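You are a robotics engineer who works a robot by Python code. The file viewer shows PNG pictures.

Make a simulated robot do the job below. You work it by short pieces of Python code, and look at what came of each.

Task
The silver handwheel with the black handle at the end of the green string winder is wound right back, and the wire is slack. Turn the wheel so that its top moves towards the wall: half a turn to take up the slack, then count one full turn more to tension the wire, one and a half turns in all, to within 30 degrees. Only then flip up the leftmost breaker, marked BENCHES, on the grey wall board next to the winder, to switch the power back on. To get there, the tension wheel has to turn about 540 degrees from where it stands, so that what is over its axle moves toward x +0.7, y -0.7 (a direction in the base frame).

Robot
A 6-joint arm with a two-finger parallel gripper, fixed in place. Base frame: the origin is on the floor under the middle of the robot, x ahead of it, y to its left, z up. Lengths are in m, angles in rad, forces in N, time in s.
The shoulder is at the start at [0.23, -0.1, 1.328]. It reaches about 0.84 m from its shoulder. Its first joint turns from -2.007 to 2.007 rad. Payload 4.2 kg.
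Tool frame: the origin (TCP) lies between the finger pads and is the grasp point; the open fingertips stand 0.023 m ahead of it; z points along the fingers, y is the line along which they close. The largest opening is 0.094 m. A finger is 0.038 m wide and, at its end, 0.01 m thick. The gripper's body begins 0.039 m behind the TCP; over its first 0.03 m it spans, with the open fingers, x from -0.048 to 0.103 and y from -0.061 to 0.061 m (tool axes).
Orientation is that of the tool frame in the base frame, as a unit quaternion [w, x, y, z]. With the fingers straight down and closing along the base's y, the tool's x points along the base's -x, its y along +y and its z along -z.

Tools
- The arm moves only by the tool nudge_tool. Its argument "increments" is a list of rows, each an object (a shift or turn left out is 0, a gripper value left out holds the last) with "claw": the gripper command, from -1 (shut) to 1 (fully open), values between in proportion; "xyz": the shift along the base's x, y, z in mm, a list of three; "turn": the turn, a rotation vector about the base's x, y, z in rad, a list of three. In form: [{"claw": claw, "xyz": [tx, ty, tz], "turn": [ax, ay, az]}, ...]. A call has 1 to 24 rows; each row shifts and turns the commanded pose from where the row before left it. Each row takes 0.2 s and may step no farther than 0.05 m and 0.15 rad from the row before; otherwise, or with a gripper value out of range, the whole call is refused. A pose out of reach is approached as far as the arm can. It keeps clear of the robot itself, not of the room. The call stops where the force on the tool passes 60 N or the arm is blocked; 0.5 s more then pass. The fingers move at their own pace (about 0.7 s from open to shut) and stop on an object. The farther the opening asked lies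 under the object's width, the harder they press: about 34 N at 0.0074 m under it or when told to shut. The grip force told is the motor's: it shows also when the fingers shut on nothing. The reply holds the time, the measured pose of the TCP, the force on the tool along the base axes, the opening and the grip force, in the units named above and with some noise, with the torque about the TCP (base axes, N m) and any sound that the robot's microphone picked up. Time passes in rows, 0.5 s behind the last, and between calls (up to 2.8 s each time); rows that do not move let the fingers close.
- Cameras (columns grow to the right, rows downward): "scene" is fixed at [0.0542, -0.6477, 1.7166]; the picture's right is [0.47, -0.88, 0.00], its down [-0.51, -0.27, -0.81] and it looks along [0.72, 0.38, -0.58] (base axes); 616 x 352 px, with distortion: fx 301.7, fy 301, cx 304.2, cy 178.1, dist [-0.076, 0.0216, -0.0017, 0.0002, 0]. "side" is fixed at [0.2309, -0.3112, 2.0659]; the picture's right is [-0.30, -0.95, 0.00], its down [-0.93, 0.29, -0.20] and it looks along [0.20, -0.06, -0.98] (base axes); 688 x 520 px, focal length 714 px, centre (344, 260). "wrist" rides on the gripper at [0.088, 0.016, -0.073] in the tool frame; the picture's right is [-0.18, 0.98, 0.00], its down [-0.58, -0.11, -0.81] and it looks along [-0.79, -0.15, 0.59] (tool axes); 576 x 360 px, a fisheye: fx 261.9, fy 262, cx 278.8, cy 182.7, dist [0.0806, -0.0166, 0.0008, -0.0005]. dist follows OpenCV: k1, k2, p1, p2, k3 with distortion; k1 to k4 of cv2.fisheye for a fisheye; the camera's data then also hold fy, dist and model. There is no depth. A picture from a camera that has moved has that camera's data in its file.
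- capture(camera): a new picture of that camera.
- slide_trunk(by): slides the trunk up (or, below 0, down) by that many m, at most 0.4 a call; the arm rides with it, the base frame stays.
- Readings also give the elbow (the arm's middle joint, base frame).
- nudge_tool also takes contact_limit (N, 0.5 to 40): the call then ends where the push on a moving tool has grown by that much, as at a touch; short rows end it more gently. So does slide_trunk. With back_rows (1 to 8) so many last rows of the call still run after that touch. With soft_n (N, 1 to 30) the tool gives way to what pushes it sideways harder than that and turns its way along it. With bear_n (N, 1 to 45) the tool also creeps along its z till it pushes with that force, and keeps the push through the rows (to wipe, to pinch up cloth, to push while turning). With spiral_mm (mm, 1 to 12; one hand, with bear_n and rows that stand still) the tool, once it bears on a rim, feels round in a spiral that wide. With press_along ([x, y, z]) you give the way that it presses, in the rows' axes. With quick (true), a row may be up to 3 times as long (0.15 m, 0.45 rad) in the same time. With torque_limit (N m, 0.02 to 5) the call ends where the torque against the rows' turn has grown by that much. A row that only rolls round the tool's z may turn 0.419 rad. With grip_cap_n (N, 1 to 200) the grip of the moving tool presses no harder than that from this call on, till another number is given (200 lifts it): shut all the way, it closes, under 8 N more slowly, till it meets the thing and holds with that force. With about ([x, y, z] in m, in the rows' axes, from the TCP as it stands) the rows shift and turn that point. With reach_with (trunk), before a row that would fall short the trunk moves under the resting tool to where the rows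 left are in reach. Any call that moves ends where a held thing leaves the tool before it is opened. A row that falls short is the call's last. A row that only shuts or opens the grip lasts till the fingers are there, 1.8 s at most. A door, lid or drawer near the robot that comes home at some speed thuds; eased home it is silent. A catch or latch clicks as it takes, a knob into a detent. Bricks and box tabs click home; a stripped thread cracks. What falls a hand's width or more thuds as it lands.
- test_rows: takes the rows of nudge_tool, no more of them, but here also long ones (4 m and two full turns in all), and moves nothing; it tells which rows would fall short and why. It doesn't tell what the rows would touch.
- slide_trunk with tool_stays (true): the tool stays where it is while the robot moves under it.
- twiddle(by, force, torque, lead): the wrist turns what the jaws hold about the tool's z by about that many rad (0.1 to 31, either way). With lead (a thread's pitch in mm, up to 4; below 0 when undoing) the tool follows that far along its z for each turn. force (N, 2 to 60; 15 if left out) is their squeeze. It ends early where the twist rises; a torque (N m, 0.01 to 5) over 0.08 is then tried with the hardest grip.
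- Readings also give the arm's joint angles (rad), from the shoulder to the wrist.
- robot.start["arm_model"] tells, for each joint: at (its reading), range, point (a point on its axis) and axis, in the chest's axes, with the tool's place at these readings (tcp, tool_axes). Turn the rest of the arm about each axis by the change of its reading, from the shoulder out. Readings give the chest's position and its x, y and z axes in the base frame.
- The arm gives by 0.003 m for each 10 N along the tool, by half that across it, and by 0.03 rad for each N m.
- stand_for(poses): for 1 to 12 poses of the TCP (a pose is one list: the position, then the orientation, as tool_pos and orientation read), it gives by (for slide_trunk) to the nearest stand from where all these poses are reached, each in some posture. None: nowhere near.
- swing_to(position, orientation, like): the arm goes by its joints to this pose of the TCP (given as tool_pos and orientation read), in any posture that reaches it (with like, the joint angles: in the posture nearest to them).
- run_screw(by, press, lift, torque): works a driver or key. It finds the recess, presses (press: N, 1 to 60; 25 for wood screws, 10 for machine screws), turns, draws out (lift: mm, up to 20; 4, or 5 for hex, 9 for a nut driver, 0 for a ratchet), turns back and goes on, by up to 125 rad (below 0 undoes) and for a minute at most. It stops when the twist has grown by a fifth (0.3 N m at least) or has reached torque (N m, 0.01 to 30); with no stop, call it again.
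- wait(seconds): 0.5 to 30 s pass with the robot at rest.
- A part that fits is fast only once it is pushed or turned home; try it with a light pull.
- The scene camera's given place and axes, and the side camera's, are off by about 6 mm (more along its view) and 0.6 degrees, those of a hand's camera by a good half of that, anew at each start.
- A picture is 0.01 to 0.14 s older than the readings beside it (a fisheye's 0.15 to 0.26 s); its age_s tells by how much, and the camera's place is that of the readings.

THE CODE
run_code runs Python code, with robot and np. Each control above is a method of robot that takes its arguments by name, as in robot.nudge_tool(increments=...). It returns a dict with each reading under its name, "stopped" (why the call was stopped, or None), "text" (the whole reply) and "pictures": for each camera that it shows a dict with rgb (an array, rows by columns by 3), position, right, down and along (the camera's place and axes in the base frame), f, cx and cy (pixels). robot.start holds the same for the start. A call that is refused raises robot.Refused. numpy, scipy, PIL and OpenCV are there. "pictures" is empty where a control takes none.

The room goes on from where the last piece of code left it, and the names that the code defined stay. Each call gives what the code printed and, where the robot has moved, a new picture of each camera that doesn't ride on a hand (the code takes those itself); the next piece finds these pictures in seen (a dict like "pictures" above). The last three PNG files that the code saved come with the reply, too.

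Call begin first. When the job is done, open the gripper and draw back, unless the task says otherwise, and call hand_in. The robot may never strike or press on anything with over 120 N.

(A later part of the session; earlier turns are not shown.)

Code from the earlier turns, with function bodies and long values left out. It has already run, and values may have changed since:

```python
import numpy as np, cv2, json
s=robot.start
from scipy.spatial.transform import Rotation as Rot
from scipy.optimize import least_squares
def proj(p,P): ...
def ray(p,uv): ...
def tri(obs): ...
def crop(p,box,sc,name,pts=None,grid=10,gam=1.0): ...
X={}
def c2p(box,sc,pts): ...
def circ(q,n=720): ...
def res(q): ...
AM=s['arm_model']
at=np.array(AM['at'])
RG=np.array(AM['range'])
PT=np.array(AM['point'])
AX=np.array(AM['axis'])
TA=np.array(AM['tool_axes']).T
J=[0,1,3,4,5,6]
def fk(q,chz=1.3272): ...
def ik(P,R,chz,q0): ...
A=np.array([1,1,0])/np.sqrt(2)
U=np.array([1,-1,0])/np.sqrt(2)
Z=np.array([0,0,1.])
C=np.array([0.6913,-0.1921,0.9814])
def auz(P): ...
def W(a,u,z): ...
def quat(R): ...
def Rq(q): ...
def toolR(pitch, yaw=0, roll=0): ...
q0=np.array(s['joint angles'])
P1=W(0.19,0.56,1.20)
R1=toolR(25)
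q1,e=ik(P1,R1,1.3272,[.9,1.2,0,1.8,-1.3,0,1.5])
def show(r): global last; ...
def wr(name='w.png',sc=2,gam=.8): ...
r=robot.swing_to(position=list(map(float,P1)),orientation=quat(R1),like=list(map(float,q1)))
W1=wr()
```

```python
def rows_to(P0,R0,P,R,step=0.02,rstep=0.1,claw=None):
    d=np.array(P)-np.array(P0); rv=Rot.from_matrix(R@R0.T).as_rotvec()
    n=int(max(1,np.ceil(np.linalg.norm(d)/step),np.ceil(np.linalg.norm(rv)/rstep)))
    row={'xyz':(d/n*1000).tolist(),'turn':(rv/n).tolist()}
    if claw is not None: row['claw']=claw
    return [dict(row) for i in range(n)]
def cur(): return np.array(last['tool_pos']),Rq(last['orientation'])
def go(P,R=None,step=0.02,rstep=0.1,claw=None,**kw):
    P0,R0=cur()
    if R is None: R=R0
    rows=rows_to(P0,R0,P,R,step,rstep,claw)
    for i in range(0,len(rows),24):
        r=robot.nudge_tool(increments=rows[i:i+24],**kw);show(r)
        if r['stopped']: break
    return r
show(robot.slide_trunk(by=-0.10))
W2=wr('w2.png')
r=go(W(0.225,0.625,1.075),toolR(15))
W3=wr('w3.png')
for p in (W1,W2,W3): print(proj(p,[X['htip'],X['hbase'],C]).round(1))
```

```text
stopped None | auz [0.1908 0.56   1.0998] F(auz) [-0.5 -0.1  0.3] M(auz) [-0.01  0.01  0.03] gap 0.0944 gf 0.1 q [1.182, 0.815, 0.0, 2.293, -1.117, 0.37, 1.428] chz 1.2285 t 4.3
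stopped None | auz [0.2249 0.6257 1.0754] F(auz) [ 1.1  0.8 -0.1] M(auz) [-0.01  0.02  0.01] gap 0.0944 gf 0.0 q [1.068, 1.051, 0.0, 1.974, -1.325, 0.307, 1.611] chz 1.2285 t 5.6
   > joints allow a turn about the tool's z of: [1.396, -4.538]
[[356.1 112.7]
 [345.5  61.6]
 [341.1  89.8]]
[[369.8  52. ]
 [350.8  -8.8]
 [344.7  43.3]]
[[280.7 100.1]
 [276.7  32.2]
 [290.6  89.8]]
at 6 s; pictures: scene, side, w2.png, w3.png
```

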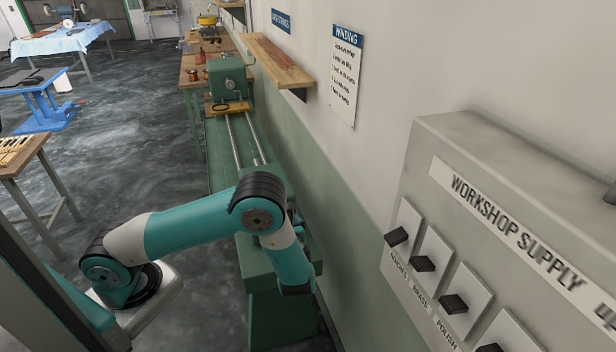

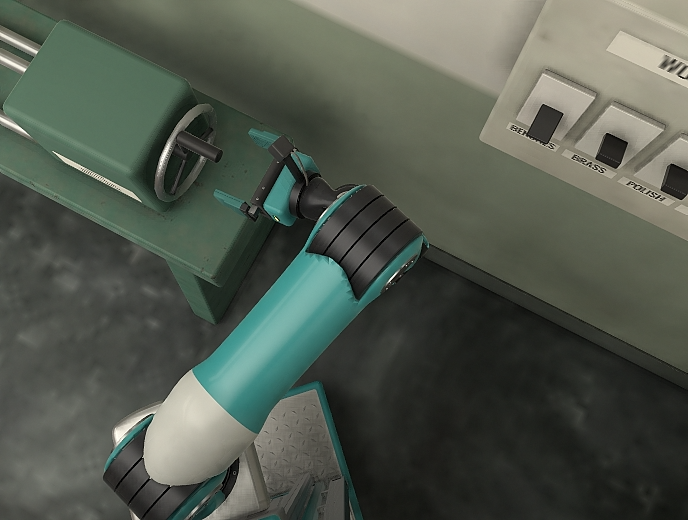

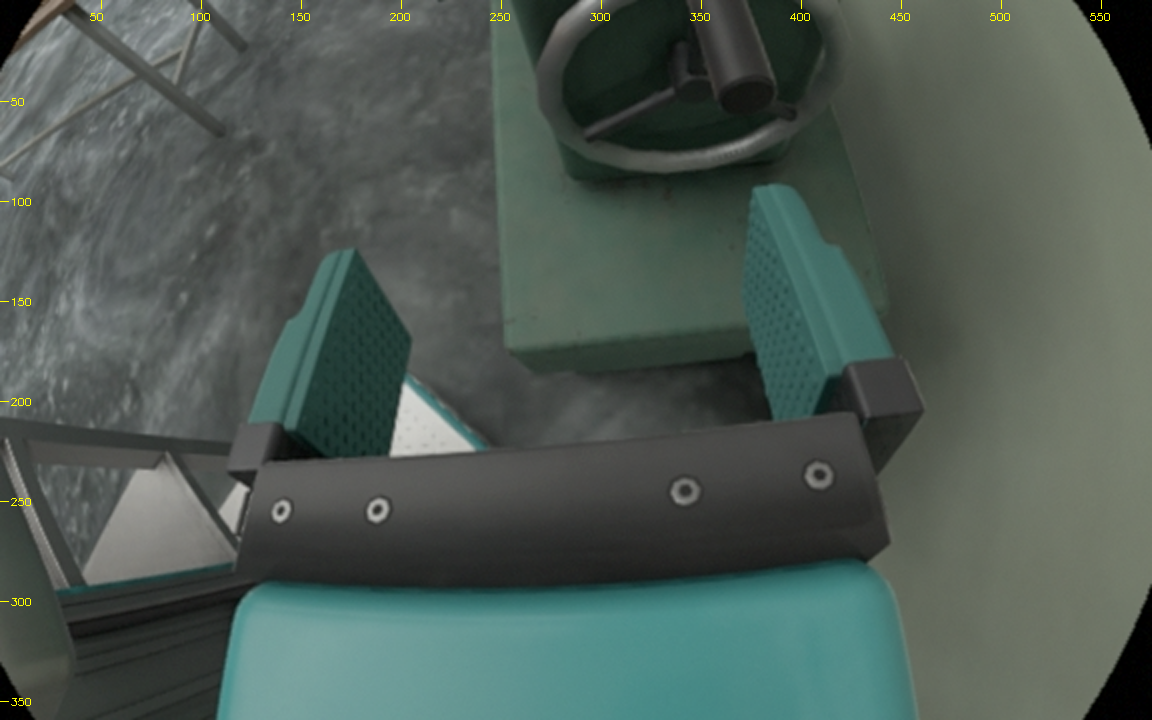

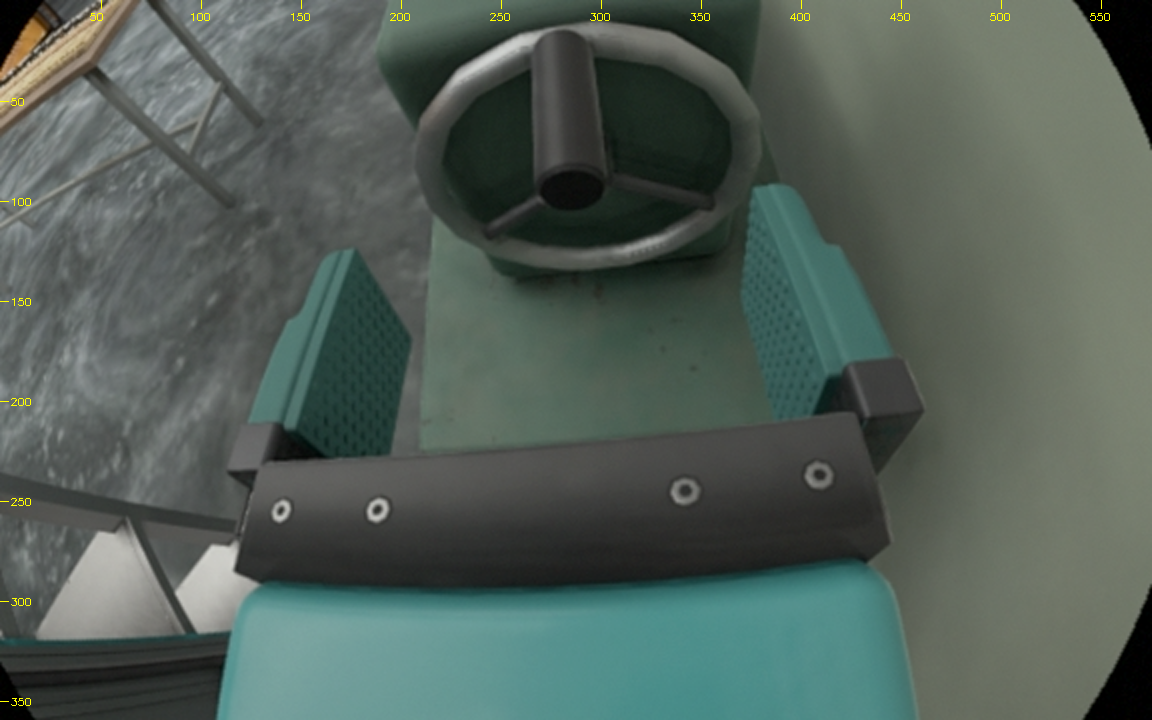

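```python
r=go(W(0.215,0.625,1.06),toolR(15,0,-80),rstep=.14)
W4=wr('w4.png')
r=go(W(0.215,0.625,1.06),toolR(15,0,65),rstep=.14)
W5=wr('w5.png')
r=go(W(0.215,0.625,1.03),toolR(15,0,0),rstep=.14)
W6=wr('w6.png')
```

```text
stopped None | auz [0.2131 0.6247 1.0606] F(auz) [ 0.9  0.2 -0.9] M(auz) [0.01 0.01 0.01] gap 0.0944 gf 0.0 q [1.1, 1.101, 0.0, 1.951, -1.328, 0.325, 0.185] chz 1.2285 t 8.1
   > joints allow a turn about the tool's z of: [2.793, -3.142]
stopped None | auz [0.2167 0.6245 1.0604] F(auz) [-0.1  0.1 -0.6] M(auz) [-0.01  0.01 -0.04] gap 0.0944 gf 0.1 q [1.094, 1.103, 0.0, 1.948, -1.332, 0.321, 2.717] chz 1.2285 t 12.2
   > joints allow a turn about the tool's z of: [0.175, -5.585]
stopped None | auz [0.2146 0.6252 1.0298] F(auz) [ 0.8 -0.1  0.3] M(auz) [ 0.02  0.01 -0.02] gap 0.0944 gf 0.0 q [1.096, 1.182, 0.0, 1.902, -1.314, 0.314, 1.546] chz 1.2285 t 14.4
   > joints allow a turn about the tool's z of: [1.396, -4.538]
at 14 s; pictures: scene, side, w4.png, w5.png, w6.png
```

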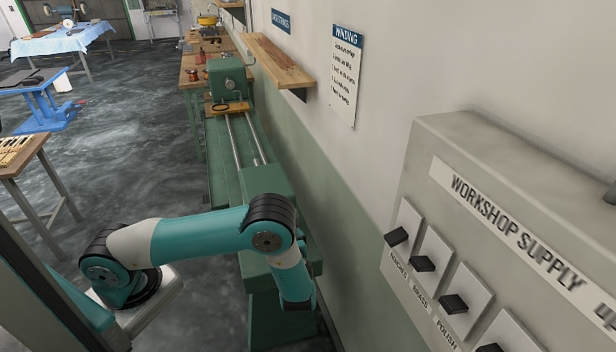

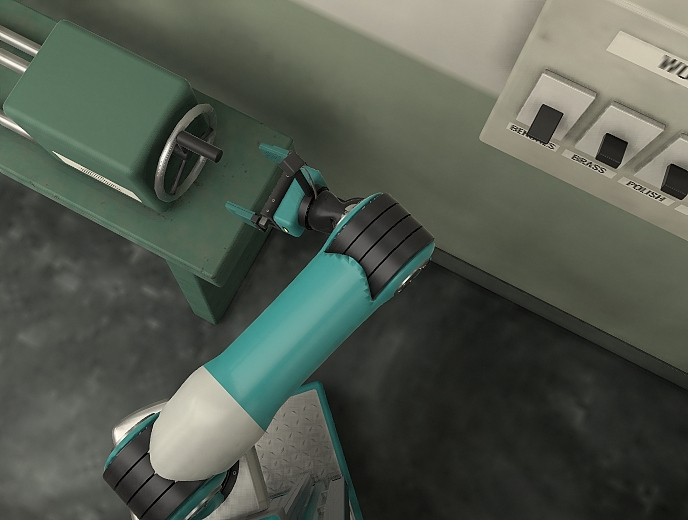

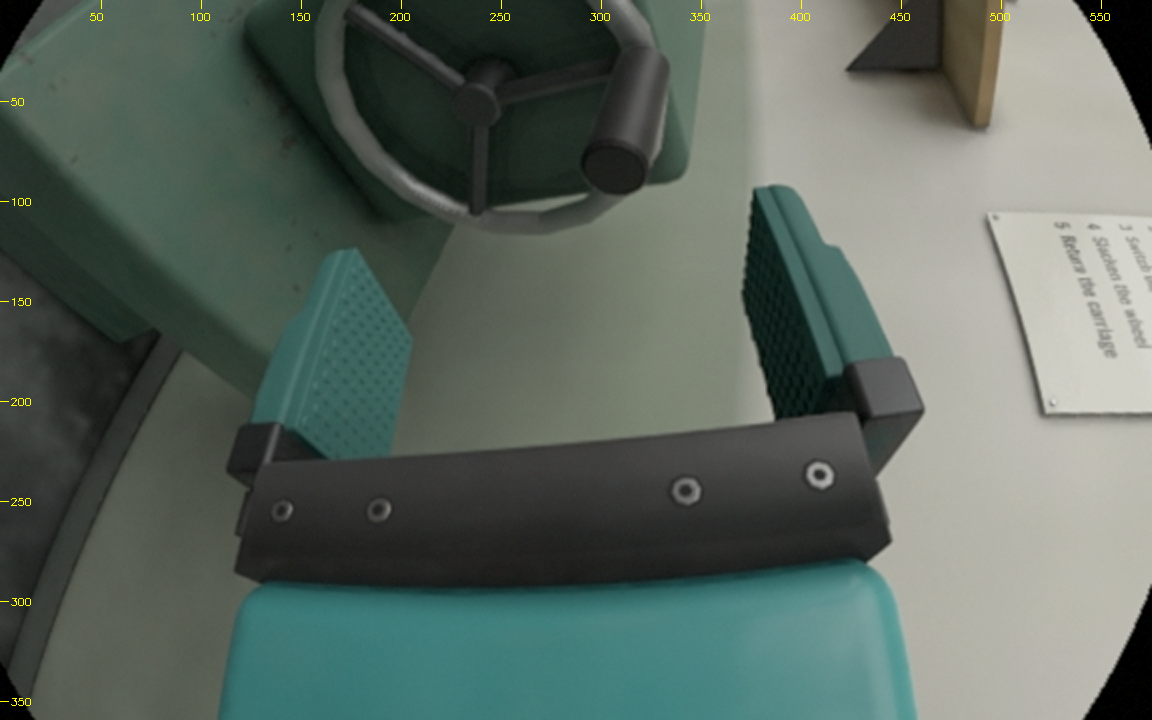

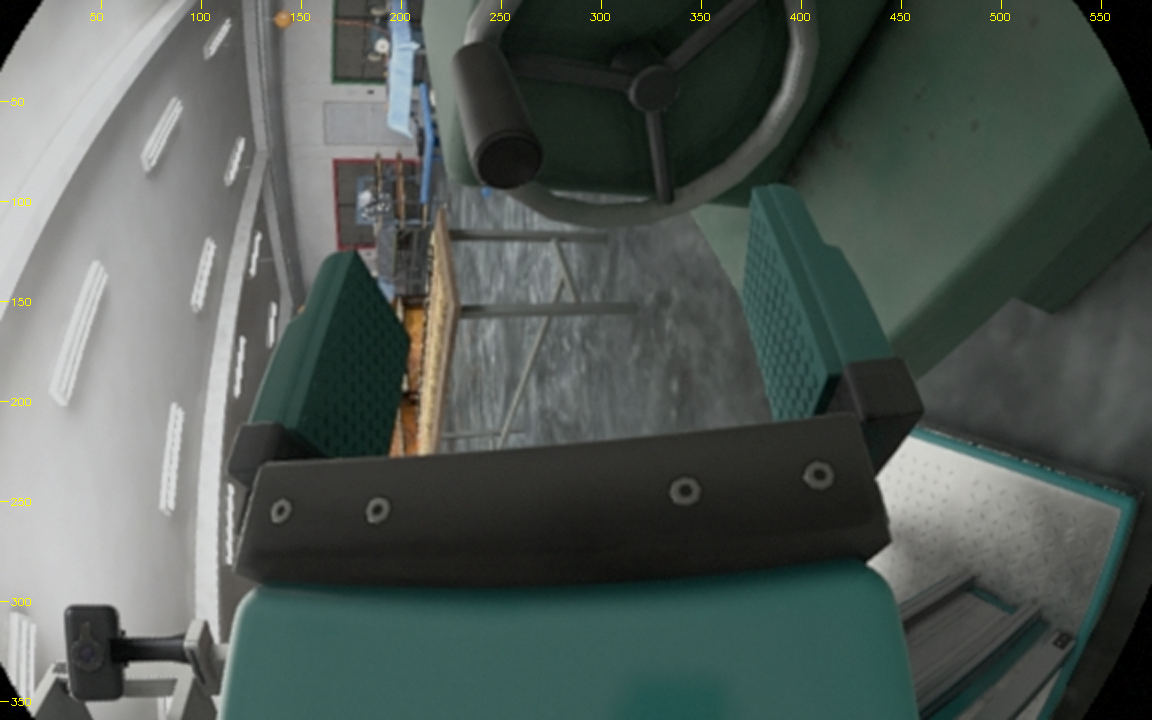

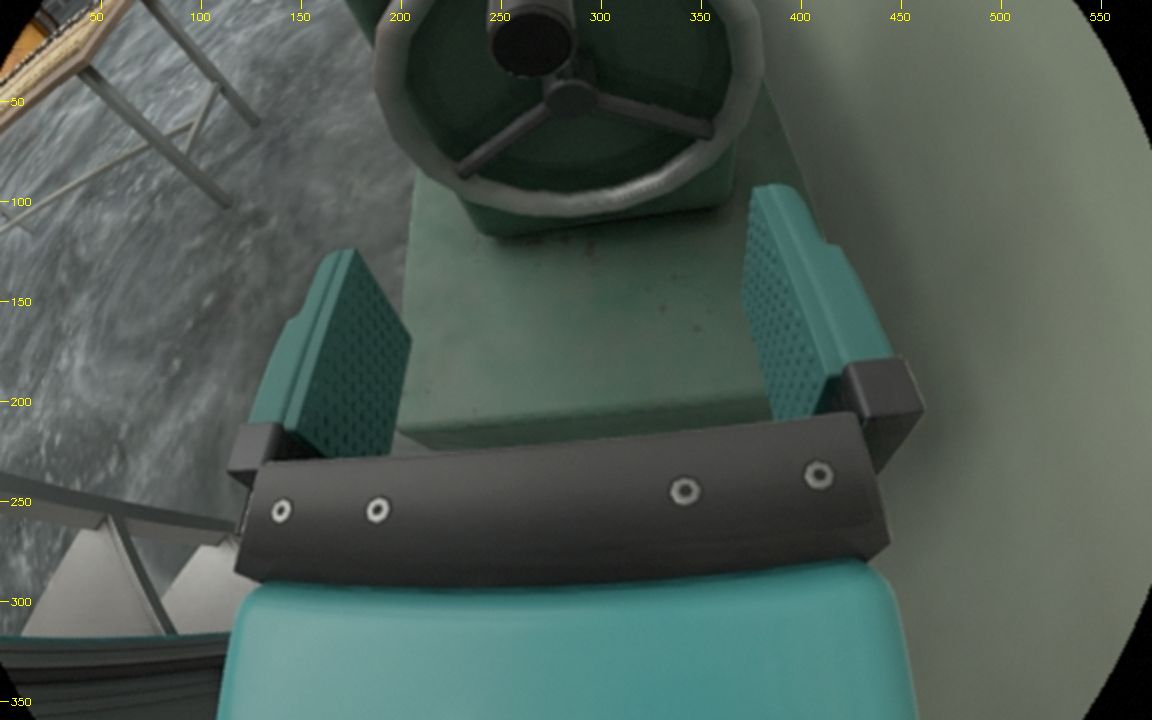

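```python
def h(x,y): return (x/2-.5,y/2-.5)
OB={'htip':[(W1,h(716,218)),(W2,h(746,95)),(W3,h(571,188)),(W4,h(614,167)),(W5,h(508,160)),(W6,h(531,43))],
'hub':[(W4,h(476,102)),(W5,h(653,88)),(W6,h(570,97))],
'sp1':[(W1,h(601,210)),(W2,h(587,136)),(W3,h(488,233)),(W4,h(350,8)),(W5,h(666,198)),(W6,h(461,172))],
'sp2':[(W2,h(793,114)),(W3,h(711,204)),(W4,h(477,210)),(W6,h(711,130))]}
for k,v in OB.items():
    x,e=tri(v);print(k,auz(x).round(4),e)
def corr(p,c):
    M=np.stack([p['right'],p['down'],p['along']],1)
    M2=M@Rot.from_rotvec(c[3:6]).as_matrix()
    q=dict(p);q['position']=np.array(p['position'])+M@c[:3];q['right'],q['down'],q['along']=M2.T
    return q
ks=list(OB)
def res(x):
    o=list(x[:3]/0.003)+list(x[3:6]/0.006)
    for i,k in enumerate(ks):
        for p,uv in OB[k]: o+=list((proj(corr(p,x[:6]),x[6+3*i:9+3*i])[0]-uv)/0.8)
    return np.array(o)
rr=least_squares(res,np.r_[np.zeros(6),np.concatenate([tri(OB[k])[0] for k in ks])])
WC=rr.x[:6];print(WC.round(4),np.sqrt(np.mean(rr.fun[6:]**2))*.8)
for i,k in enumerate(ks): print(k,auz(rr.x[6+3*i:9+3*i]).round(4))
ht=rr.x[6:9]
for p,wd in ((W3,68/2),(W6,82/2)):
    print('dia',wd/262*np.linalg.norm(ht-p['position']))
```

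```text
htip [0.283  0.6271 1.0588] [0.0008, 0.0001, 0.0005, 0.0007, 0.0003, 0.0012]
hub [0.3523 0.627  0.9812] [0.0004, 0.0004, 0.0006]
sp1 [0.3565 0.5649 0.9449] [0.0018, 0.0003, 0.0009, 0.0007, 0.0012, 0.0016]
sp2 [0.3564 0.6908 0.9457] [0.0004, 0.0003, 0.0004, 0.0003]
[ 0.0005 -0.0016 -0.0016 -0.0024 -0.002  -0.002 ] 0.473706275470164
htip [0.2852 0.6275 1.0587]
hub [0.3564 0.627  0.9795]
sp1 [0.3588 0.5644 0.9436]
sp2 [0.3599 0.6919 0.9437]
dia 0.020992797888571908
dia 0.021704452610106305
at 14 s; pictures: none, as the robot has not moved
```

```python
UC,ZC,RH,AG=0.6272,0.9800,0.079,0.304
def hp(deg,a=None): 
    t=np.radians(deg); return W(AG if a is None else a,UC+RH*np.sin(t),ZC+RH*np.cos(t))
RT=toolR(15)
go(hp(0,0.235),RT,claw=0.2)
go(hp(0),RT,step=0.01,contact_limit=6)
go(hp(0),RT)
W7=wr()
```

```text
stopped None | auz [0.2333 0.6266 1.0597] F(auz) [-0.1 -0.8  0.4] M(auz) [ 0.   -0.01 -0.02] gap 0.056 gf 0.0 q [1.049, 1.098, 0.0, 1.951, -1.323, 0.278, 1.593] chz 1.2285 t 15.2
   > joints allow a turn about the tool's z of: [1.396, -4.538]
stopped None | auz [0.3063 0.6278 1.0571] F(auz) [-0.6 -0.   1.1] M(auz) [ 0.03  0.01 -0.02] gap 0.056 gf 0.0 q [0.864, 1.107, 0.0, 1.939, -1.316, 0.101, 1.646] chz 1.2285 t 18.4
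   > joints allow a turn about the tool's z of: [1.222, -4.538]
stopped None | auz [0.3044 0.628  1.059 ] F(auz) [ 0.1  0.6 -0.1] M(auz) [-0.01  0.    0.01] gap 0.056 gf 0.0 q [0.871, 1.107, 0.0, 1.943, -1.325, 0.105, 1.639] chz 1.2285 t 18.9
   > joints allow a turn about the tool's z of: [1.222, -4.538]
at 19 s; pictures: scene, side, w.png
```

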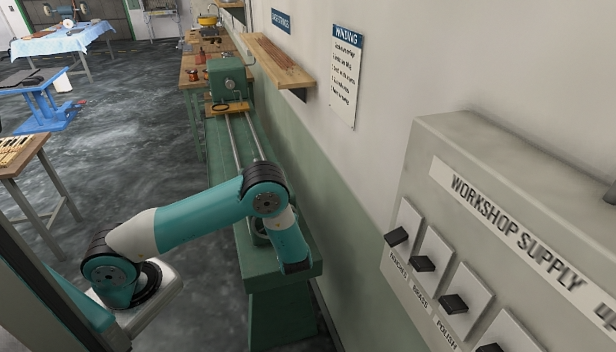

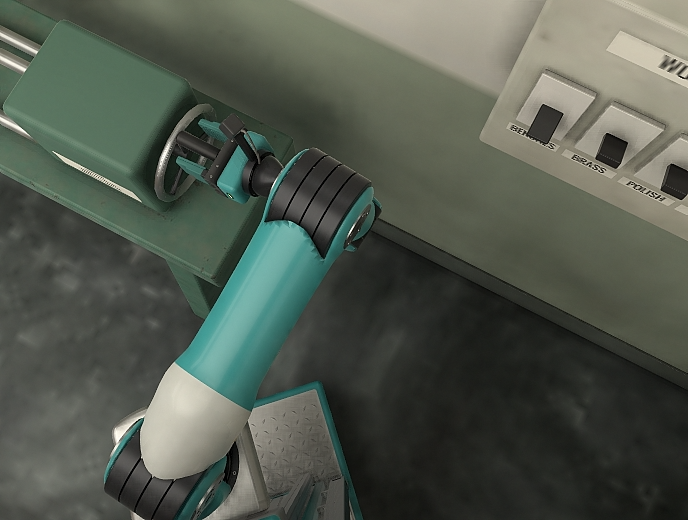

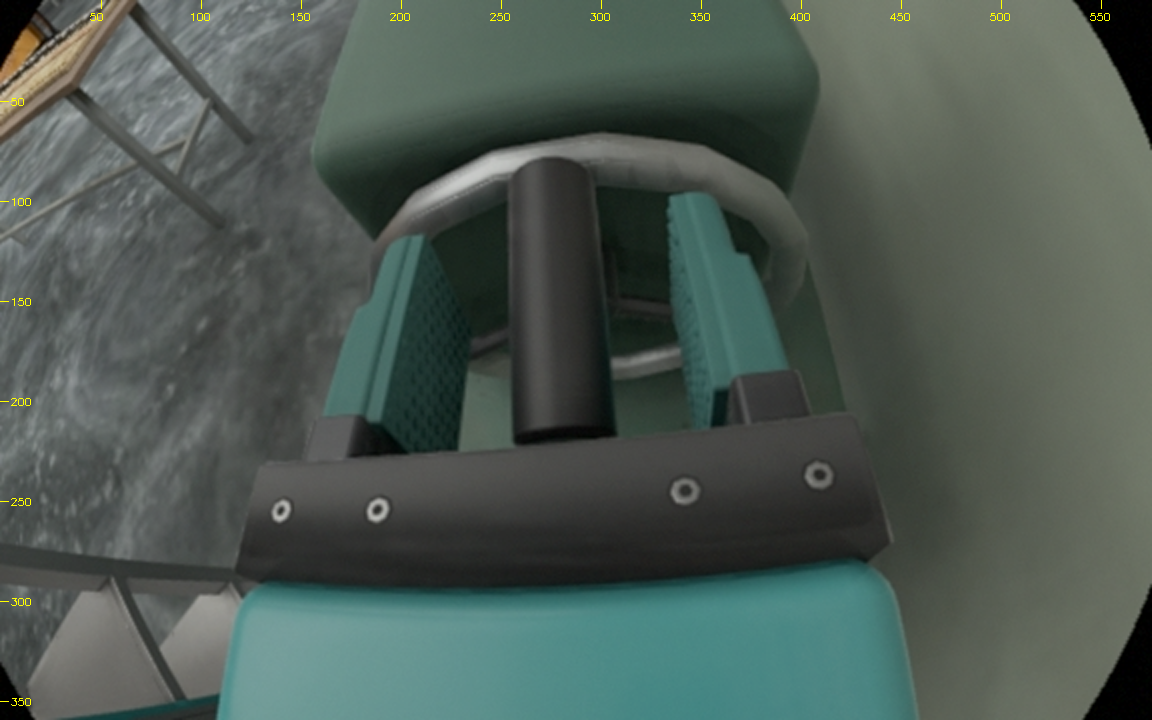

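```python
show(robot.nudge_tool(increments=[{'claw':-1},{'claw':-1}],grip_cap_n=20))
show(robot.wait(seconds=0.5))
print(np.degrees(Rot.from_matrix(cur()[1]@RT.T).as_rotvec()).round(2))
def ang(P):
    a,u,z=auz(P);return np.degrees(np.arctan2(u-UC,z-ZC)),np.hypot(u-UC,z-ZC)
TH=0
def arc(d,n,**kw):
    global TH
    ths=np.linspace(TH,TH+d,n+1)
    rows=[{'xyz':((hp(ths[i+1])-hp(ths[i]))*1000).tolist()} for i in range(n)]
    r=robot.nudge_tool(increments=rows,**kw);show(r)
    TH+=d
    t=np.radians(TH);f=auz(r['force'])
    print('  TH',TH,'meas',np.round(ang(r['tool_pos']),4),'Ftan %.1f Frad %.1f'%(f[1]*np.cos(t)-f[2]*np.sin(t),f[1]*np.sin(t)+f[2]*np.cos(t)),'rot err',np.degrees(auz(Rot.from_matrix(cur()[1]@RT.T).as_rotvec())).round(2))
    return r
if 0.015<last['finger_gap']<0.026:
    for i in range(3):
        r=arc(10,3)
        if r['stopped'] or np.linalg.norm(r['force'])>25: break
W8=wr()
```

```text
stopped None | auz [0.3037 0.6283 1.0595] F(auz) [-0.2  2.5  0.3] M(auz) [ 0.07 -0.04  0.2 ] gap 0.022 gf 18.0 q [0.871, 1.107, 0.0, 1.939, -1.325, 0.105, 1.641] chz 1.2285 t 20.9
   > mean force: [1.27, -1.18, -0.03]
   > joints allow a turn about the tool's z of: [1.222, -4.538]
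stopped None | auz [0.3037 0.6283 1.0595] F(auz) [-0.1  3.5  0.4] M(auz) [-0.08 -0.05 -0.04] gap 0.022 gf 18.1 q [0.871, 1.107, 0.0, 1.939, -1.326, 0.105, 1.641] chz 1.2285 t 21.4
   > mean force: [1.82, -2.86, 0.57]
[ 0.27 -0.29  0.02]
stopped None | auz [0.3024 0.6376 1.0597] F(auz) [-2.  -8.1  2.3] M(auz) [ 0.16 -0.16 -0.34] gap 0.0216 gf 20.9 q [0.867, 1.115, 0.0, 1.89, -1.328, 0.115, 1.686] chz 1.2286 t 22.6
   > joints allow a turn about the tool's z of: [1.222, -4.538]
  TH 10 meas [7.4332 0.0804] Ftan -8.3 Frad 0.9 rot err [0.22 0.49 0.06]
stopped None | auz [0.3042 0.652  1.0559] F(auz) [ 1.6 -7.6  3.8] M(auz) [ 0.3   0.02 -0.16] gap 0.0215 gf 20.3 q [0.866, 1.134, 0.0, 1.826, -1.333, 0.124, 1.735] chz 1.2286 t 23.5
   > joints allow a turn about the tool's z of: [1.222, -4.712]
  TH 20 meas [18.0621  0.0798] Ftan -8.4 Frad 1.0 rot err [ 0.49  0.43 -0.05]
stopped None | auz [0.3043 0.6633 1.0507] F(auz) [ 1.2 -7.   3.5] M(auz) [ 0.23 -0.07 -0.17] gap 0.0219 gf 21.7 q [0.864, 1.164, 0.0, 1.758, -1.337, 0.131, 1.772] chz 1.2286 t 24.6
   > joints allow a turn about the tool's z of: [1.222, -4.712]
  TH 30 meas [27.0275  0.0794] Ftan -7.8 Frad -0.5 rot err [0.4  0.47 0.07]
at 25 s; pictures: scene, side, w.png
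```

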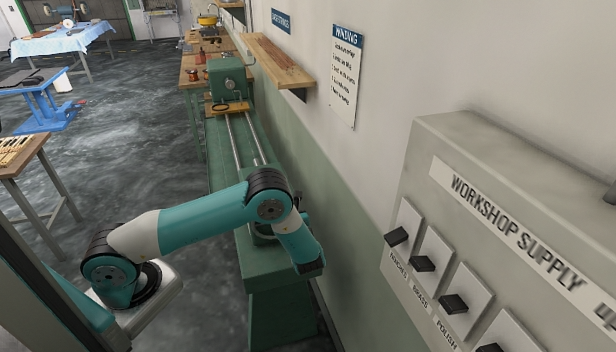

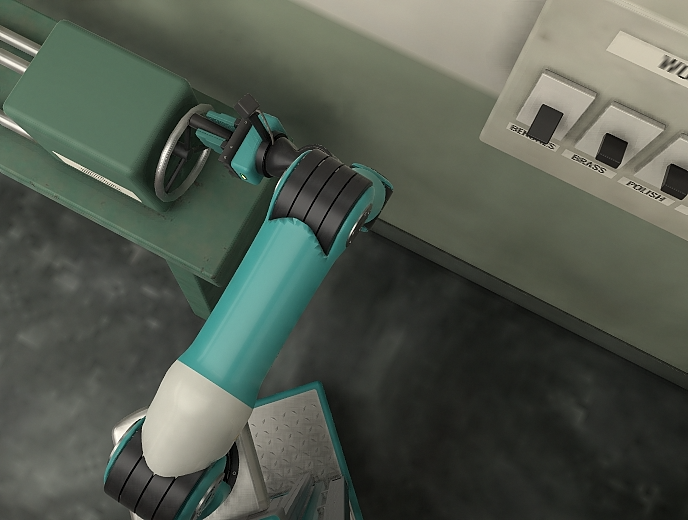

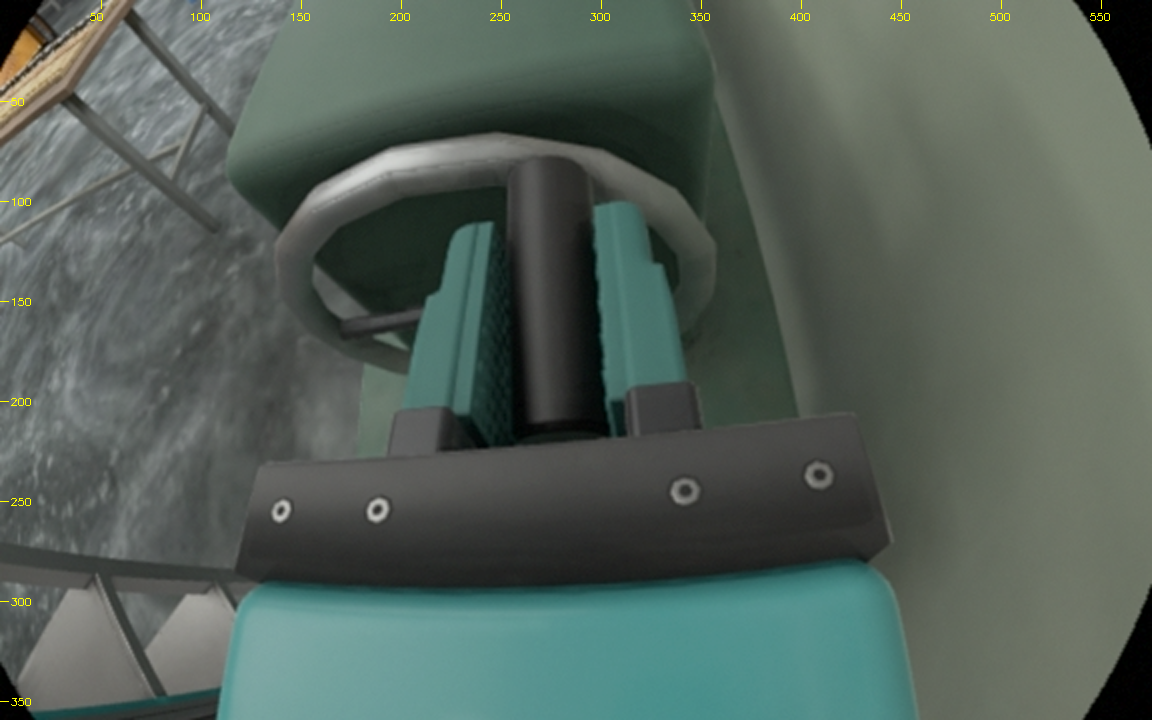

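```python
x,e=tri([(corr(W1,WC),h(533,373)),(corr(W2,WC),h(505,349)),(corr(W6,WC),h(398,432))]);print('bed corner',auz(x).round(4),e)
box=np.array([[x_,y_,z_] for x_ in (-.048,.103) for y_ in (-.061,.061) for z_ in (-.039,-.069,-.1)])
for th in range(90,271,15):
    B=auz(hp(th)+box@toolR(15,0,th-180).T); i=np.argmin(B[:,2]); print(th,B[i].round(3),'max a',B[:,0].max().round(3),'max u',B[:,1].max().round(3))
show(robot.nudge_tool(increments=[{'claw':0.3},{'claw':0.3}]))
show(robot.wait(seconds=1))
W9=wr()
print(ang(last['tool_pos']))
```

```text
bed corner [0.2634 0.4739 0.8135] [0.0006, 0.0024, 0.002]
90 [0.251 0.754 0.931] max a 0.282 max u 0.754
105 [0.248 0.734 0.901] max a 0.288 max u 0.766
120 [0.246 0.707 0.876] max a 0.293 max u 0.768
135 [0.246 0.674 0.86 ] max a 0.296 max u 0.76
150 [0.248 0.638 0.852] max a 0.297 max u 0.744
165 [0.25  0.601 0.854] max a 0.296 max u 0.719
180 [0.254 0.566 0.865] max a 0.293 max u 0.688
195 [0.25  0.653 0.854] max a 0.296 max u 0.692
210 [0.248 0.617 0.852] max a 0.297 max u 0.692
225 [0.246 0.581 0.86 ] max a 0.296 max u 0.687
240 [0.246 0.548 0.876] max a 0.293 max u 0.678
255 [0.248 0.52  0.901] max a 0.288 max u 0.666
270 [0.251 0.5   0.931] max a 0.282 max u 0.651
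stopped None | auz [0.3045 0.6637 1.0503] F(auz) [ 0.4 -0.3 -0.1] M(auz) [-0.01  0.02 -0.02] gap 0.061 gf 0.0 q [0.864, 1.164, 0.0, 1.756, -1.339, 0.131, 1.772] chz 1.2285 t 26.1
   > mean force: [-0.25, 0.41, 0.15]
   > joints allow a turn about the tool's z of: [1.222, -4.712]
stopped None | auz [0.3045 0.6637 1.0504] F(auz) [-0.4 -0.1  0.4] M(auz) [-0.02  0.01  0.03] gap 0.061 gf 0.0 q [0.864, 1.164, 0.0, 1.756, -1.339, 0.131, 1.772] chz 1.2285 t 27.1
   > mean force: [0.17, -0.01, -0.06]
(np.float64(27.399057572789246), np.float64(0.07929508877394406))
at 27 s; pictures: scene, side, w.png
```

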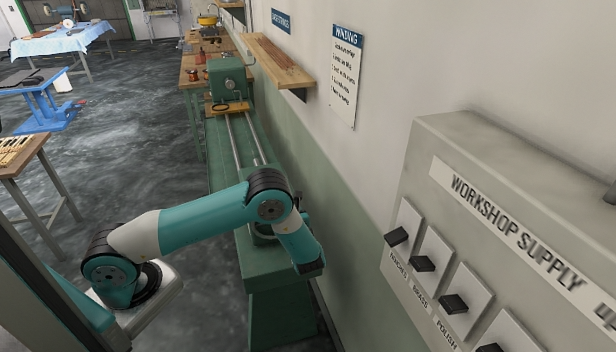

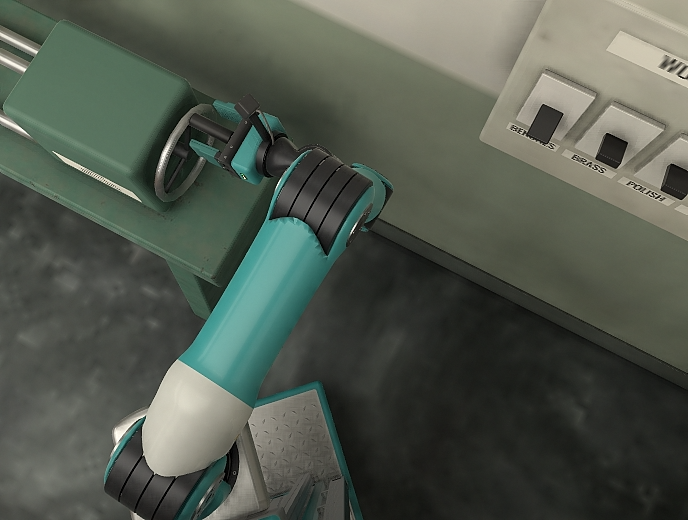

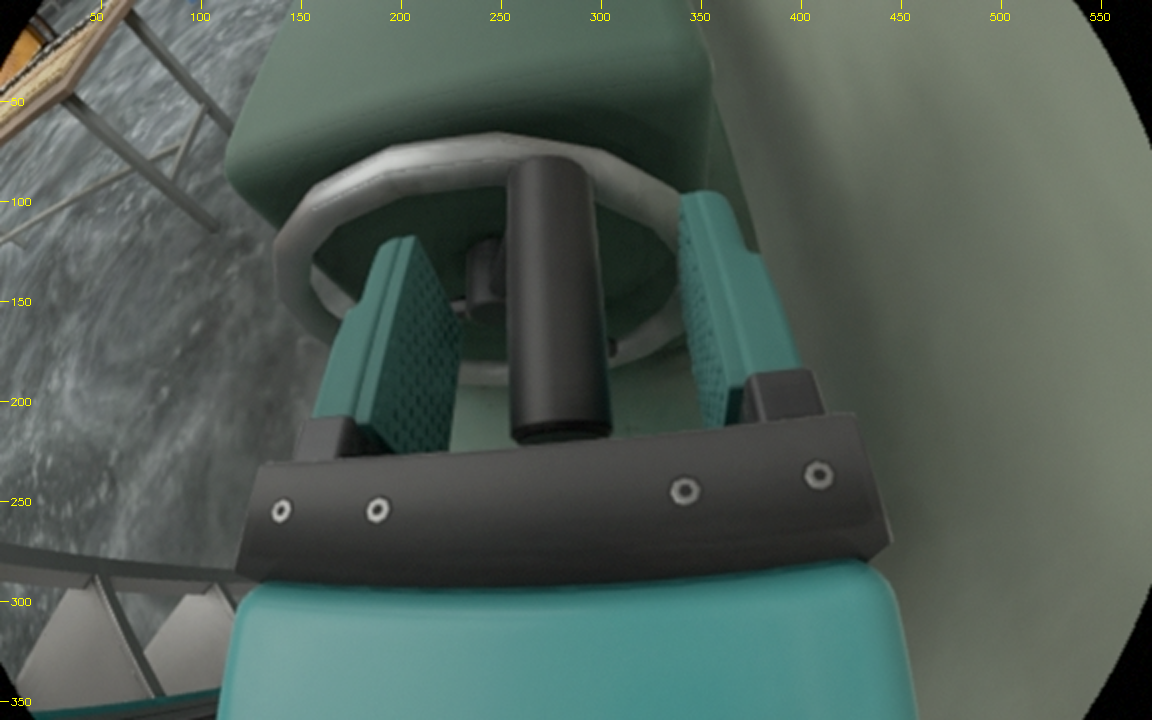

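```python
r=go(hp(27),toolR(15,0,-153),rstep=.14,contact_limit=8)
if not r['stopped']:
    go(hp(27),toolR(15,0,-153),claw=-0.1)
    show(robot.wait(seconds=.5))
W10=wr()
```

```text
stopped None | auz [0.3024 0.666  1.0489] F(auz) [-0.4  0.4 -0.1] M(auz) [-0.02 -0.01  0.01] gap 0.061 gf 0.0 q [0.864, 1.171, 0.0, 1.742, -1.34, 0.134, -0.901] chz 1.2285 t 31.6
   > joints allow a turn about the tool's z of: [3.84, -2.094]
stopped None | auz [0.3042 0.6633 1.0514] F(auz) [-0.7 -1.1  0.3] M(auz) [0.04 0.   0.03] gap 0.0428 gf 0.2 q [0.86, 1.148, 0.0, 1.772, -1.323, 0.126, -0.902] chz 1.2285 t 32.4
   > joints allow a turn about the tool's z of: [3.84, -2.094]
stopped None | auz [0.304  0.6633 1.0512] F(auz) [ 0.5 -0.4  0.2] M(auz) [-0.   -0.04  0.02] gap 0.0428 gf 0.1 q [0.86, 1.148, 0.0, 1.77, -1.323, 0.127, -0.902] chz 1.2285 t 32.9
   > mean force: [0.12, 0.25, -0.06]
at 33 s; pictures: scene, side, w.png
```

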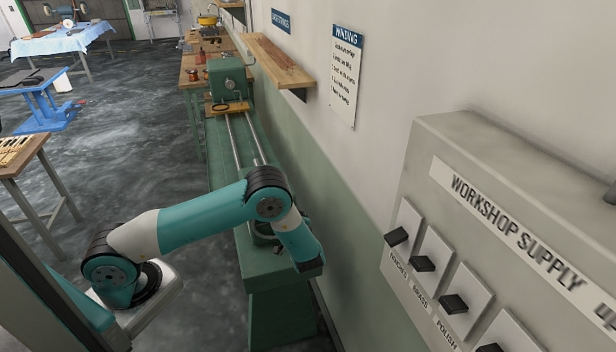

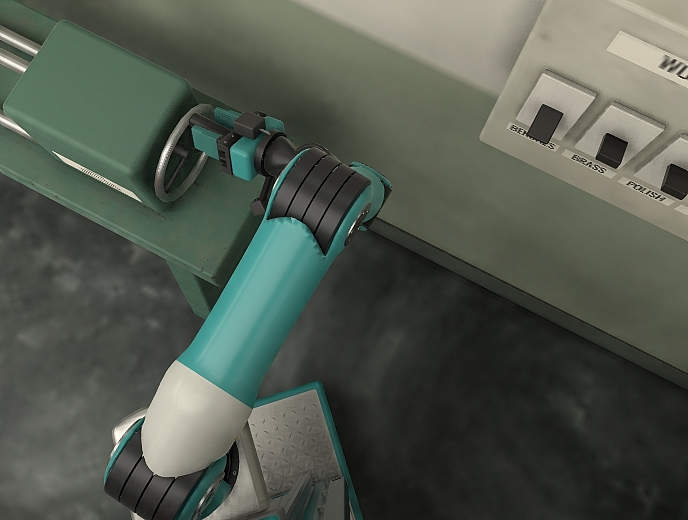

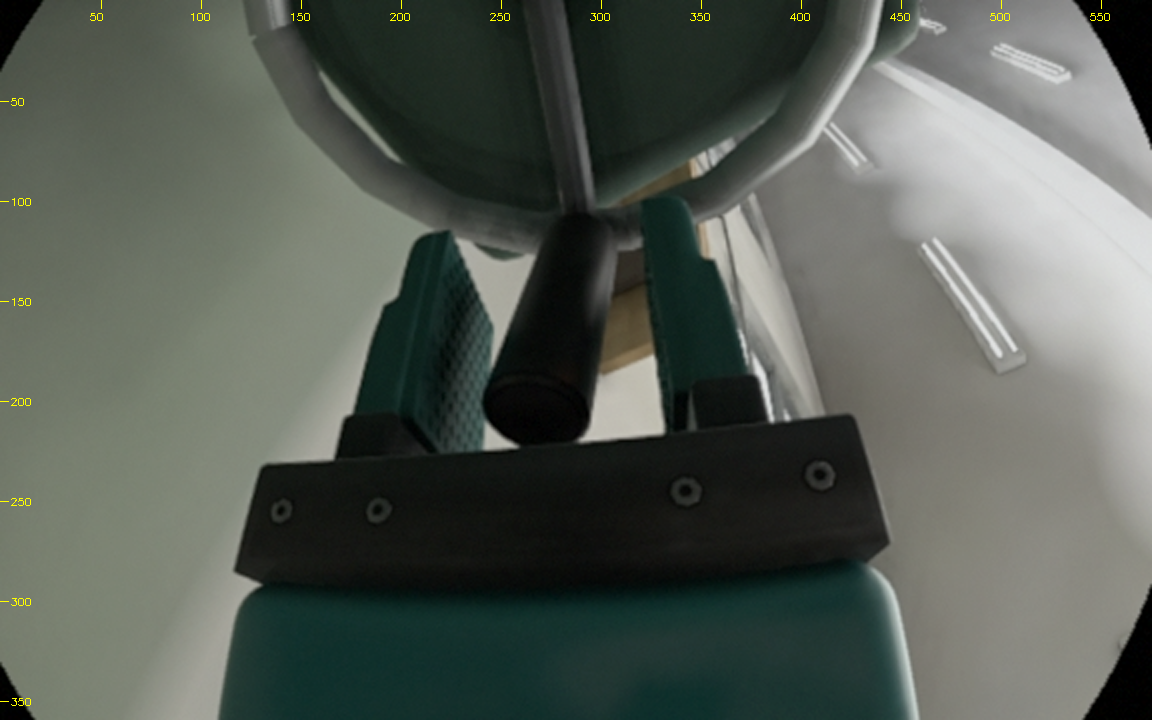

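```python
TH=27
def arc2(to,rollf,dstep=4,**kw):
    global TH
    n=int(np.ceil(abs(to-TH)/dstep)); ths=np.linspace(TH,to,n+1)[1:]
    P0,R0=cur();rows=[]
    for t in ths:
        P=hp(t);R=toolR(15,0,rollf(t))
        rows.append({'xyz':((P-P0)*1000).tolist(),'turn':Rot.from_matrix(R@R0.T).as_rotvec().tolist()});P0,R0=P,R
    r=robot.nudge_tool(increments=rows,**kw);show(r)
    m,rad=ang(r['tool_pos']); m=m+360*np.round((to-m)/360)
    TH=to if not r['stopped'] else m
    t=np.radians(TH);f=auz(r['force'])
    print('  TH',TH,'meas %.1f r %.4f'%(m,rad),'Ftan %.1f Frad %.1f'%(f[1]*np.cos(t)-f[2]*np.sin(t),f[1]*np.sin(t)+f[2]*np.cos(t)))
    return r
rf1=lambda t:min(t-180,62)
for to in (55,80,105,135):
    r=arc2(to,rf1)
    if r['stopped'] or np.linalg.norm(r['force'])>22: break
W11=wr()
```

```text
stopped None | auz [0.3041 0.6923 1.0267] F(auz) [-0.8 -3.1  2.8] M(auz) [-0.02  0.08  0.05] gap 0.0435 gf 2.7 q [0.857, 1.26, 0.0, 1.571, -1.349, 0.154, -0.326] chz 1.2286 t 34.7
   > joints allow a turn about the tool's z of: [3.316, -2.618]
  TH 55 meas 54.3 r 0.0801 Ftan -4.1 Frad -0.9
stopped None | auz [0.304  0.7048 0.9937] F(auz) [ 0.1 -1.6  4.8] M(auz) [-0.06  0.1   0.13] gap 0.0435 gf 2.3 q [0.855, 1.36, 0.0, 1.449, -1.34, 0.143, 0.124] chz 1.2286 t 36.6
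   > joints allow a turn about the tool's z of: [2.793, -3.142]
  TH 80 meas 80.0 r 0.0788 Ftan -5.0 Frad -0.8
stopped None | auz [0.3051 0.7035 0.9593] F(auz) [-0.1 -1.3  5.2] M(auz) [-0.04  0.18  0.02] gap 0.0435 gf 2.2 q [0.855, 1.457, 0.0, 1.356, -1.346, 0.152, 0.565] chz 1.2285 t 38.4
   > joints allow a turn about the tool's z of: [2.443, -3.491]
  TH 105 meas 105.2 r 0.0791 Ftan -4.7 Frad -2.6
stopped None | auz [0.3048 0.6824 0.9249] F(auz) [0.8 2.5 4. ] M(auz) [-0.02  0.11 -0.07] gap 0.044 gf 2.9 q [0.859, 1.527, 0.0, 1.382, -1.332, 0.124, 1.0] chz 1.2285 t 40.3
   > joints allow a turn about the tool's z of: [1.92, -4.014]
  TH 135 meas 135.0 r 0.0780 Ftan -4.6 Frad -1.0
at 40 s; pictures: scene, side, w.png
```

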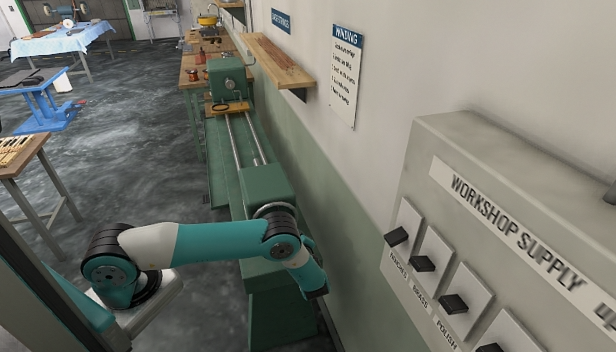

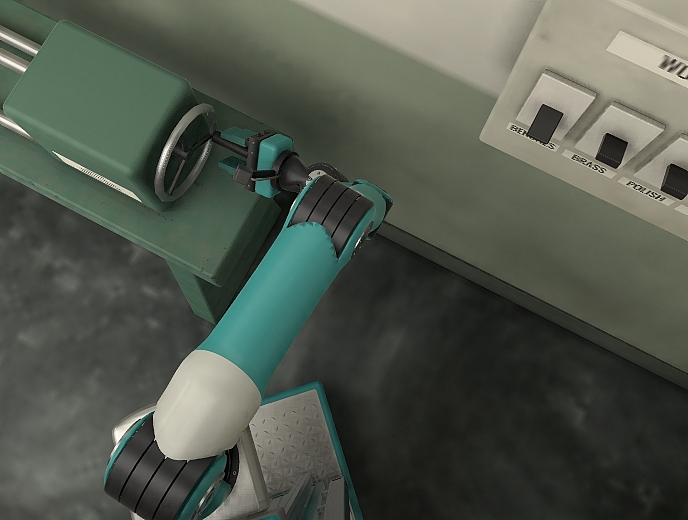

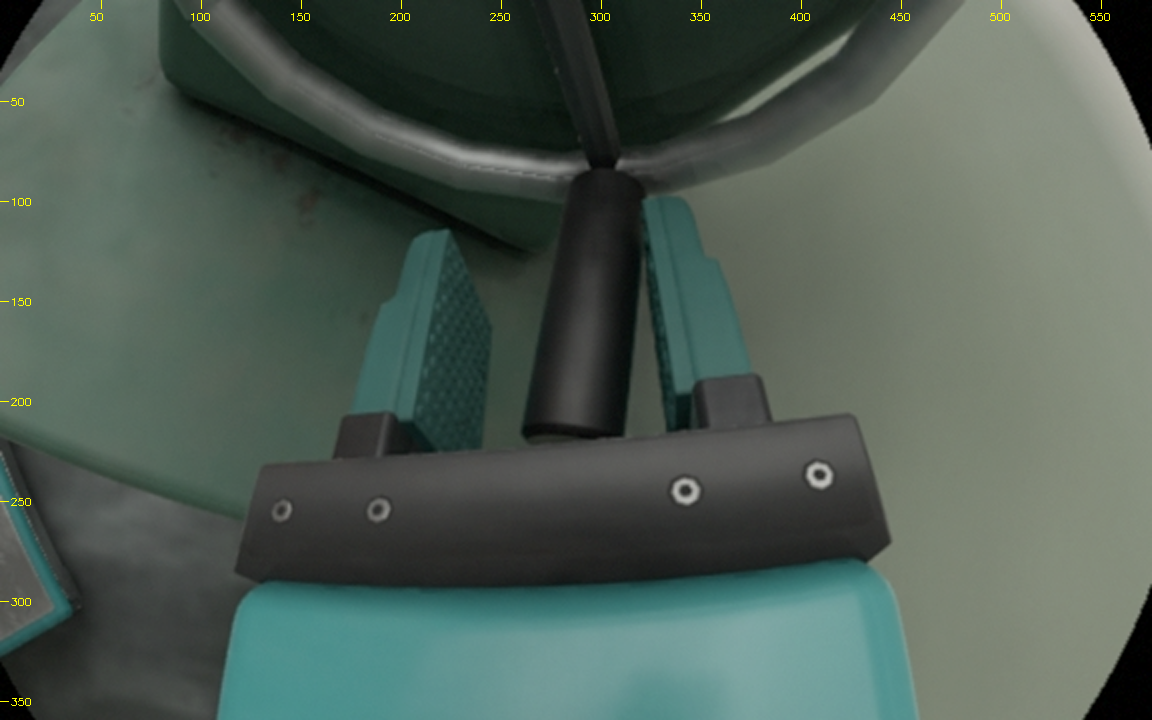

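```python
for to in (160,185,210,235,260):
    r=arc2(to,rf1,contact_limit=14)
    if r['stopped'] or np.linalg.norm(r['force'])>22: break
W12=wr()
```

```text
stopped None | auz [0.3038 0.6572 0.9043] F(auz) [0.4 5.4 2.5] M(auz) [-0.01  0.07 -0.1 ] gap 0.0441 gf 2.9 q [0.864, 1.555, 0.0, 1.449, -1.319, 0.12, 1.328] chz 1.2285 t 42.1
   > joints allow a turn about the tool's z of: [1.571, -4.189]
  TH 160 meas 158.4 r 0.0814 Ftan -6.0 Frad -0.5
stopped None | auz [0.3032 0.6194 0.8993] F(auz) [ 3.   6.7 -1.7] M(auz) [ 0.01 -0.    0.24] gap 0.044 gf 2.9 q [0.871, 1.545, 0.0, 1.614, -1.307, 0.093, 1.62] chz 1.2284 t 44.1
   > joints allow a turn about the tool's z of: [1.396, -4.538]
  TH 185 meas 185.5 r 0.0811 Ftan -6.8 Frad 1.1
stopped None | auz [0.3038 0.5877 0.9121] F(auz) [ 0.8  5.7 -1.6] M(auz) [-0.02  0.09  0.16] gap 0.0436 gf 2.6 q [0.878, 1.503, 0.0, 1.791, -1.297, 0.056, 1.925] chz 1.2285 t 46.1
   > joints allow a turn about the tool's z of: [1.047, -4.887]
  TH 210 meas 210.2 r 0.0785 Ftan -5.8 Frad -1.5
stopped None | auz [0.3033 0.5615 0.9351] F(auz) [ 0.6  4.7 -4.5] M(auz) [-0.01  0.11  0.17] gap 0.0437 gf 2.5 q [0.883, 1.436, 0.0, 1.965, -1.288, 0.017, 2.253] chz 1.2284 t 48.0
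   > joints allow a turn about the tool's z of: [0.698, -5.236]
  TH 235 meas 235.6 r 0.0796 Ftan -6.4 Frad -1.2
stopped None | auz [0.3048 0.5488 0.9646] F(auz) [-2.1  1.1 -7.5] M(auz) [0.07 0.16 0.05] gap 0.0437 gf 3.3 q [0.887, 1.36, 0.0, 2.08, -1.293, 0.016, 2.339] chz 1.2285 t 49.8
   > joints allow a turn about the tool's z of: [0.524, -5.236]
  TH 260 meas 258.9 r 0.0799 Ftan -7.6 Frad 0.2
at 50 s; pictures: scene, side, w.png
```

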